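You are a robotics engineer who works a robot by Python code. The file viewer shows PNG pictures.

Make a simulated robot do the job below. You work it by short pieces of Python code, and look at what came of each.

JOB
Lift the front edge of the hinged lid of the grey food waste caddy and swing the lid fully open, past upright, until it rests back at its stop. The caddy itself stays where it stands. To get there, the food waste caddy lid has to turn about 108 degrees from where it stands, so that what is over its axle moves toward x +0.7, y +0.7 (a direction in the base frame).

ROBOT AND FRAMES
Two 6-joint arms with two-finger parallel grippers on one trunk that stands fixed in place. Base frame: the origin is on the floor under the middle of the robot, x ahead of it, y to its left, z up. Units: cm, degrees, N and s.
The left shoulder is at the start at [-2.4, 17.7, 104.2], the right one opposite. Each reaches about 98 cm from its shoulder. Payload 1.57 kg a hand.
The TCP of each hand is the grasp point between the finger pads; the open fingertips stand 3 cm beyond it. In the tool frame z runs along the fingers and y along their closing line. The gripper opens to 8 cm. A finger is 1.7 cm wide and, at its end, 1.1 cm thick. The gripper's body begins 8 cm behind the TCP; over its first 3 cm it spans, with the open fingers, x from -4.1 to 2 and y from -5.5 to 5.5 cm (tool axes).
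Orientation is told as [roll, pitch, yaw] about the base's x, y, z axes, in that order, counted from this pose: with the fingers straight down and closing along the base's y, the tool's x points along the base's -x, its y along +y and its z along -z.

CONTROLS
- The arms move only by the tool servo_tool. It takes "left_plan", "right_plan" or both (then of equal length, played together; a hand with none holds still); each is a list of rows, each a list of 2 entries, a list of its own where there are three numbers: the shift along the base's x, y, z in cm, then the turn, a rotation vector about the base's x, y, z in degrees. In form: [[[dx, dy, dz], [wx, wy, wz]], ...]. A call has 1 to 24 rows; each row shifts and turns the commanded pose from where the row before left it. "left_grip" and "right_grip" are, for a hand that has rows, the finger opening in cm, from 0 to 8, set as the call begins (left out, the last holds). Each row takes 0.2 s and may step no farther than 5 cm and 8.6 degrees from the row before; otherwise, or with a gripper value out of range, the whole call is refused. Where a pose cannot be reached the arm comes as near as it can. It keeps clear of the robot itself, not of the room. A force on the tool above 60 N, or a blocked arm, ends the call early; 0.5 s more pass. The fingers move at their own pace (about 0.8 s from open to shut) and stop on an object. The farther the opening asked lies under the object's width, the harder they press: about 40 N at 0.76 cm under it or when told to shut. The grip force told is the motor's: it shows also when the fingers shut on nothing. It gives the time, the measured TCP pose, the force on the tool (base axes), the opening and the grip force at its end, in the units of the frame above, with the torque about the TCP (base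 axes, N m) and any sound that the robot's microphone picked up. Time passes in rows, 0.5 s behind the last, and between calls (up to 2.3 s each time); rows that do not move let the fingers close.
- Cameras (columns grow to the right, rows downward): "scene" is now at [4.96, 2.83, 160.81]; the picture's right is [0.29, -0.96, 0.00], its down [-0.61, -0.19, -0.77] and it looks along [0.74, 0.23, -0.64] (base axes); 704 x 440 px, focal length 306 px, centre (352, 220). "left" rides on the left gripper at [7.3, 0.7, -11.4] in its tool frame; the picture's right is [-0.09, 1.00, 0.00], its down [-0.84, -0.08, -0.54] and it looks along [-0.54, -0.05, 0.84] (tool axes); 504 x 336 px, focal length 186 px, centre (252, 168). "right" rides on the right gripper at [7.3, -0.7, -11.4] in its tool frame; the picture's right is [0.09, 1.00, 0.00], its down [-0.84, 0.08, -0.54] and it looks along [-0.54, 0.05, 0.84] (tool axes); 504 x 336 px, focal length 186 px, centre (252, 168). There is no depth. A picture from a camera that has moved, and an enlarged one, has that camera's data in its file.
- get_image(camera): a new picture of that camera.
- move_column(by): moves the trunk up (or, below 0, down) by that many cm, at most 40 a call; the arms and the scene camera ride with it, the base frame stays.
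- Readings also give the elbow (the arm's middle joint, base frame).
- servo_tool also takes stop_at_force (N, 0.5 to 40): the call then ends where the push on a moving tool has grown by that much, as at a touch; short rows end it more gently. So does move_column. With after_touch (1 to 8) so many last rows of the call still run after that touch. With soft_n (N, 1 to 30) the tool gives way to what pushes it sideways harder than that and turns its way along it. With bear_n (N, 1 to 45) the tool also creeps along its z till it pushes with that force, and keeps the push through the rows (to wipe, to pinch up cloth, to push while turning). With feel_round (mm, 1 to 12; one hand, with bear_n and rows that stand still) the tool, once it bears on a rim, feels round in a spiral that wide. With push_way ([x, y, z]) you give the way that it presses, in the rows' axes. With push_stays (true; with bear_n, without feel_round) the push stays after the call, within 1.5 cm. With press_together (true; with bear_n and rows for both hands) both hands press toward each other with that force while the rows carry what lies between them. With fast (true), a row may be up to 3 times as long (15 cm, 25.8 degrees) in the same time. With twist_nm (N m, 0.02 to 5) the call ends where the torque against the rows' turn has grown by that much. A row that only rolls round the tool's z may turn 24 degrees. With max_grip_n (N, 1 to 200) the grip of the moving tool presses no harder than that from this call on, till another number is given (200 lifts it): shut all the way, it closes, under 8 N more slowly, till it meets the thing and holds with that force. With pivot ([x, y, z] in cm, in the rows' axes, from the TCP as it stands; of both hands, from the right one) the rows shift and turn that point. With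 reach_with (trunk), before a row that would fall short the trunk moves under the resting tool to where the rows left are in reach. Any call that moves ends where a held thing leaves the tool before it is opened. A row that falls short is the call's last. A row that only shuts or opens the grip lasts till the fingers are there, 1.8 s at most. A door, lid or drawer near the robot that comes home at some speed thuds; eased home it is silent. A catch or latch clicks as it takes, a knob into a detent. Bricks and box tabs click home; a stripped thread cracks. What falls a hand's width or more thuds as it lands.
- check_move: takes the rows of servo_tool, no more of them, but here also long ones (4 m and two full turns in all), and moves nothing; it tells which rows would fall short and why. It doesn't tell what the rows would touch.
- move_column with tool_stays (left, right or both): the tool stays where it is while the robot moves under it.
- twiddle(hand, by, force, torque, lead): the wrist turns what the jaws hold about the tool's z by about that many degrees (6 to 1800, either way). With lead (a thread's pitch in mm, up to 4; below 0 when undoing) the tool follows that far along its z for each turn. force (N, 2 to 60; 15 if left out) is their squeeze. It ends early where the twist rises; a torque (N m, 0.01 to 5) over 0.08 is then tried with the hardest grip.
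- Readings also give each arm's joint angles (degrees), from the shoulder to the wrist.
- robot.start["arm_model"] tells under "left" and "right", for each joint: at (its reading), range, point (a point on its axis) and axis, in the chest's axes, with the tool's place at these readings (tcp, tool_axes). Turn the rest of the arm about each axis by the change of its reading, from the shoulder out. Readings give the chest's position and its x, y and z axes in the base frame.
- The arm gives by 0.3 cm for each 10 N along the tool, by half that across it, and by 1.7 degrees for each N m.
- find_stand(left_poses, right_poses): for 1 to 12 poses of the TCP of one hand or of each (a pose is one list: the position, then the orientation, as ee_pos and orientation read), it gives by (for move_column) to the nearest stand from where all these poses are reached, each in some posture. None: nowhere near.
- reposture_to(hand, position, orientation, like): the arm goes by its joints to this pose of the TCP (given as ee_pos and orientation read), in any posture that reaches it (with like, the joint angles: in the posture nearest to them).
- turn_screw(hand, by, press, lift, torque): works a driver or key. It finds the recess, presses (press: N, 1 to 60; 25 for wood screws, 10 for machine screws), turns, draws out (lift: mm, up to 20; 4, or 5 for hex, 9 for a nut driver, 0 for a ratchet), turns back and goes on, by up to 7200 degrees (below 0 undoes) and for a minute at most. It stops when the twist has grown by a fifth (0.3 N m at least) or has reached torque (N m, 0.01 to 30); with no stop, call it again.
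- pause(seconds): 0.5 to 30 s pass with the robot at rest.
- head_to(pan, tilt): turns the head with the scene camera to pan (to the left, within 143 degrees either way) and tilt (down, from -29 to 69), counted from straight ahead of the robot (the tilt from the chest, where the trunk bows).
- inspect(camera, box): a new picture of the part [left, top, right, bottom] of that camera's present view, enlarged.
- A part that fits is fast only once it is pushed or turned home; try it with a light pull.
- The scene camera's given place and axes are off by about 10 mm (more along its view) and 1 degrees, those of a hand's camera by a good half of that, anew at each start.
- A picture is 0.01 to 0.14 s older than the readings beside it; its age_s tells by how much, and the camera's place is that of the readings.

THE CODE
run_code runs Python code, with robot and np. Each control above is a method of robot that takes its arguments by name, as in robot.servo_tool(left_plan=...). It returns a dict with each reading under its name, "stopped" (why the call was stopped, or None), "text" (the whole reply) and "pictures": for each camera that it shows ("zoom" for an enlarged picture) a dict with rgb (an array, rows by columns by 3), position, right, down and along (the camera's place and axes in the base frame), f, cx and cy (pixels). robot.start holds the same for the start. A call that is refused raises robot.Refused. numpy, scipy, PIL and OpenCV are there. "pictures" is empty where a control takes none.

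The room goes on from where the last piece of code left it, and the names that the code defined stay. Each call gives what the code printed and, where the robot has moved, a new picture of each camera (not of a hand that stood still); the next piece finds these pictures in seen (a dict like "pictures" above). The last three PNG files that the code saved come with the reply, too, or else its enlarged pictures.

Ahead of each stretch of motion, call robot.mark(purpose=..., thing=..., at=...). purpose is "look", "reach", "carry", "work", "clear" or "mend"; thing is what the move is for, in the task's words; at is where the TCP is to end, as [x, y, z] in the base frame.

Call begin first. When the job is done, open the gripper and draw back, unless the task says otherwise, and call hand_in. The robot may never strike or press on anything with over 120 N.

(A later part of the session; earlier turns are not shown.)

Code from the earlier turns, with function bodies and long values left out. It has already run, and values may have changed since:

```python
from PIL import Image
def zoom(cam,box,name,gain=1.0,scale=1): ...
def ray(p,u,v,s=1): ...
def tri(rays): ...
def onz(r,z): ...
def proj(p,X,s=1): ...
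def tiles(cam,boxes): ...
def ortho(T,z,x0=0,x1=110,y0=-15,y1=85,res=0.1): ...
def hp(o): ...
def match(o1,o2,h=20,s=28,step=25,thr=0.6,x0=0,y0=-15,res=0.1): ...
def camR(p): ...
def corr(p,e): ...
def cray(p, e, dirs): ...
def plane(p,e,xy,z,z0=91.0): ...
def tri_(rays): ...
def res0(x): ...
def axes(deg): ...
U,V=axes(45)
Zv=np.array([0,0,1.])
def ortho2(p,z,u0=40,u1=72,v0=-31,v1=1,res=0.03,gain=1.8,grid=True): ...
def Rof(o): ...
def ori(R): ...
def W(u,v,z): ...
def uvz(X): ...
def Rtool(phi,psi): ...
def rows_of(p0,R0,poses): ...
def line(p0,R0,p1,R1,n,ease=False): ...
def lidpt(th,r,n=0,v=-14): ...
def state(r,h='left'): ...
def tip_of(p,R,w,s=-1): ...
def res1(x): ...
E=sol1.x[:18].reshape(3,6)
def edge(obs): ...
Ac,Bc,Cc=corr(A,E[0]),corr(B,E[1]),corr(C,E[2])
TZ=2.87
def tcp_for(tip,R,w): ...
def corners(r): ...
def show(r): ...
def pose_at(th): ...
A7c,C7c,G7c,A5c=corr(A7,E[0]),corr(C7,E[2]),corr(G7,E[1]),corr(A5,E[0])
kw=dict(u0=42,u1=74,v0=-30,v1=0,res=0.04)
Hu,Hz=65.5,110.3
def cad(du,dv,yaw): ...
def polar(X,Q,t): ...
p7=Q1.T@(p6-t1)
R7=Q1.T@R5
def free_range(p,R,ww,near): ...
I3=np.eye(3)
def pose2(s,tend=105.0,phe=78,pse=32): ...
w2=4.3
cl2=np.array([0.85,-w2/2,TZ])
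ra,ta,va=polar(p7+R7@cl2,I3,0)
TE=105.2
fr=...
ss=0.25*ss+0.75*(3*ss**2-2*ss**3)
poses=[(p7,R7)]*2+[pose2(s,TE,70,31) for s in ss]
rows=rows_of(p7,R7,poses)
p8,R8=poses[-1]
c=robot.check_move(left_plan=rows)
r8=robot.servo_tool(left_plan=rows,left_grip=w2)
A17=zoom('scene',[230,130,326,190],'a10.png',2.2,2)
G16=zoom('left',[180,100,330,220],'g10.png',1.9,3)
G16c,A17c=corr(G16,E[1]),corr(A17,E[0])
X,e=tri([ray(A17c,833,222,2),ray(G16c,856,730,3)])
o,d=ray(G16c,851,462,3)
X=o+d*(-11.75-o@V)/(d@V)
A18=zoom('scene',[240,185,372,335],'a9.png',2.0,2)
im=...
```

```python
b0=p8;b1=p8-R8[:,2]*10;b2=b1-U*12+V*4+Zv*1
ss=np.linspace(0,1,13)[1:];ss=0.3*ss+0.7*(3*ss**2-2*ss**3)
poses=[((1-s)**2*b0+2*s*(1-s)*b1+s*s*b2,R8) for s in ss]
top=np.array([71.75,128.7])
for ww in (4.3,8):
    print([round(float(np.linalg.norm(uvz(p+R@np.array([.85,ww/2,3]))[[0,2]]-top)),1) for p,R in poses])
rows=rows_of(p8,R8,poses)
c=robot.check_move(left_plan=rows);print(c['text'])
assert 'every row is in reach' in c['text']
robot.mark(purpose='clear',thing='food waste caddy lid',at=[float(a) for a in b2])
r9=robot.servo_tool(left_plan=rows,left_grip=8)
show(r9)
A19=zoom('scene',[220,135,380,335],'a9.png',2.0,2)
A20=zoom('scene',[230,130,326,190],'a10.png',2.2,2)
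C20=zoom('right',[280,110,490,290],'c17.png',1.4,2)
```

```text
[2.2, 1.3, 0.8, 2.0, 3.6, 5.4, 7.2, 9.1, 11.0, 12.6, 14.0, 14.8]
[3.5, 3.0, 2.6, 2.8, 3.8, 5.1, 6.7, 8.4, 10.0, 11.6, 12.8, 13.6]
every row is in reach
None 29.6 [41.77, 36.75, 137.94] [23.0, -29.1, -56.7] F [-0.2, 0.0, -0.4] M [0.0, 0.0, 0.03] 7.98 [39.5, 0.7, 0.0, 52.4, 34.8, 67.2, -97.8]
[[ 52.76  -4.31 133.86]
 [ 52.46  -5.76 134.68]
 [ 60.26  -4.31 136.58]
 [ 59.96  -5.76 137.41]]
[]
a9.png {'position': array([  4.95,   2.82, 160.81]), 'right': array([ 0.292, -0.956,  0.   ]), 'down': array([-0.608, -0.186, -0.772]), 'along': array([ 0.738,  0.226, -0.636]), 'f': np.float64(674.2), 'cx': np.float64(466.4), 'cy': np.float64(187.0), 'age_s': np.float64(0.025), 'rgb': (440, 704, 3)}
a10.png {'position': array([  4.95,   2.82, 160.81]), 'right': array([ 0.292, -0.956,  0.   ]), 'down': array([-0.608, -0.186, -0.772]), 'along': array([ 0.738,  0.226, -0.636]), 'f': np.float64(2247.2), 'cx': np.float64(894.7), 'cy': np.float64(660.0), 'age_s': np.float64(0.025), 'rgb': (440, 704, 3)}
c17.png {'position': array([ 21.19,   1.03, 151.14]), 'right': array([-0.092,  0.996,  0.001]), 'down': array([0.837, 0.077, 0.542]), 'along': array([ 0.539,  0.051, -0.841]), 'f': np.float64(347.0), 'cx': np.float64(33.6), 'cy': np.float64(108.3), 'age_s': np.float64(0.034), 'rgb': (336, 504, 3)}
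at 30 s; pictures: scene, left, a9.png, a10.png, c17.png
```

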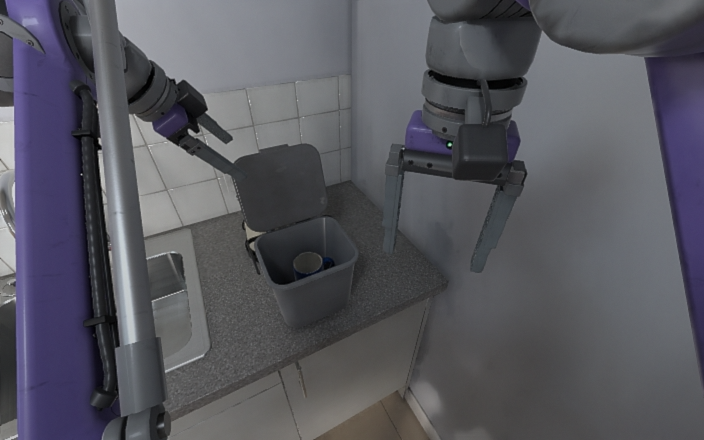

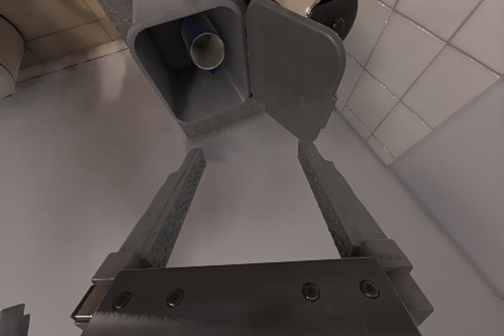

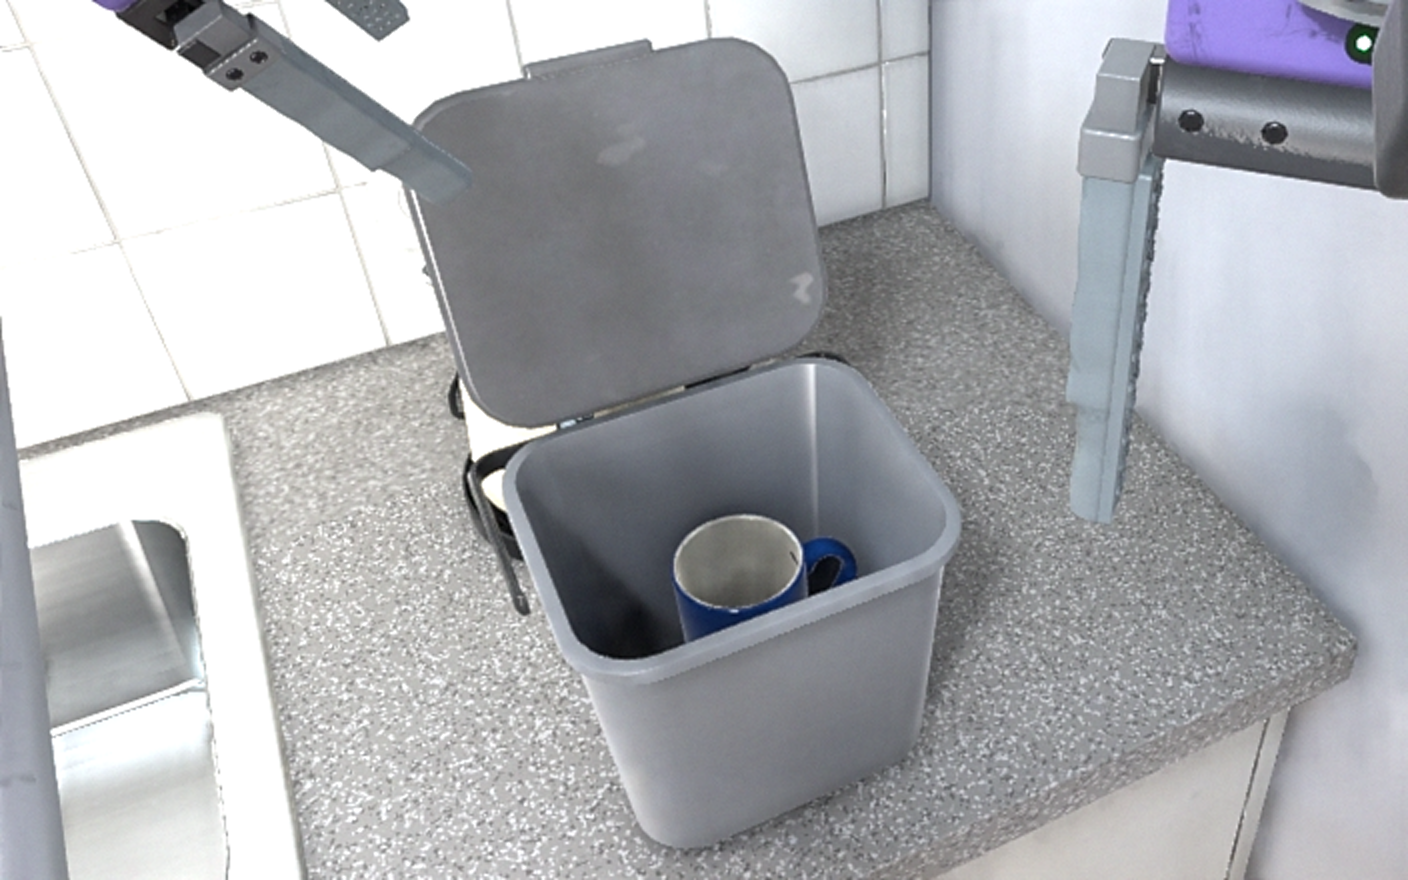

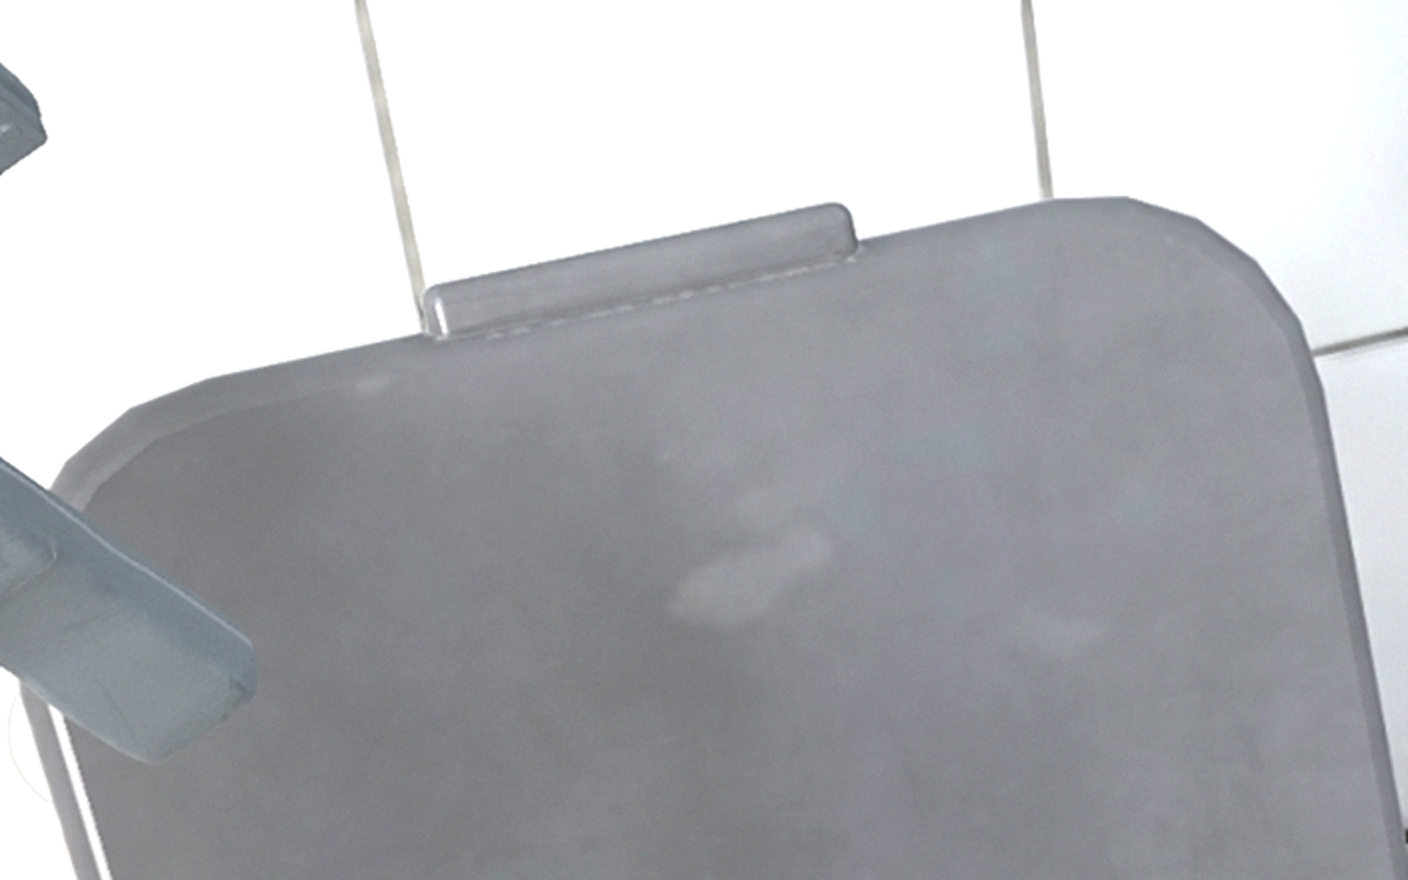

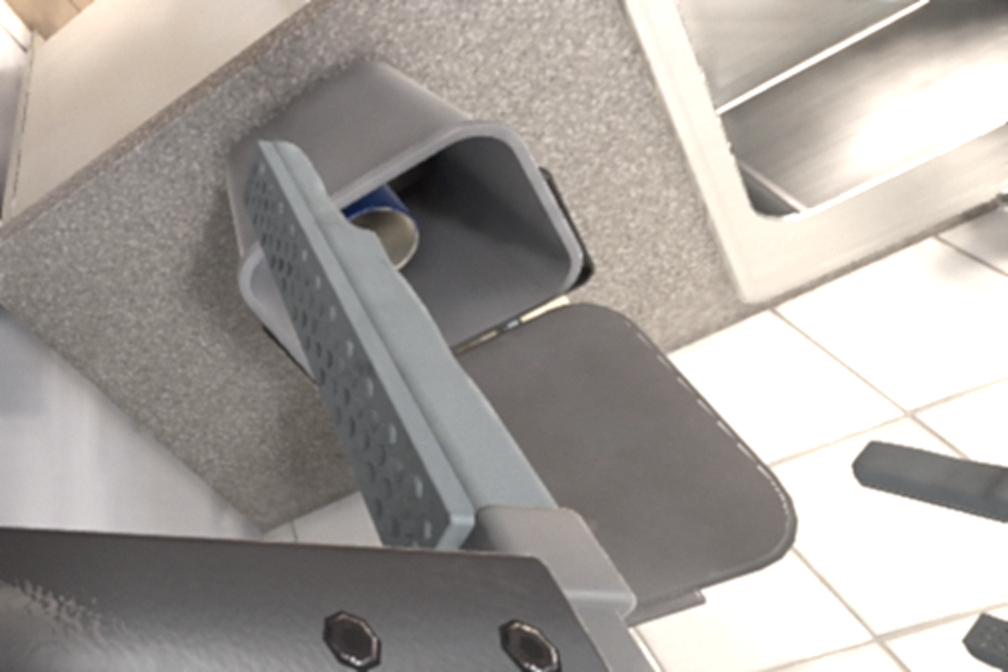

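Request:
hand_in()

```text
Handed in.
```

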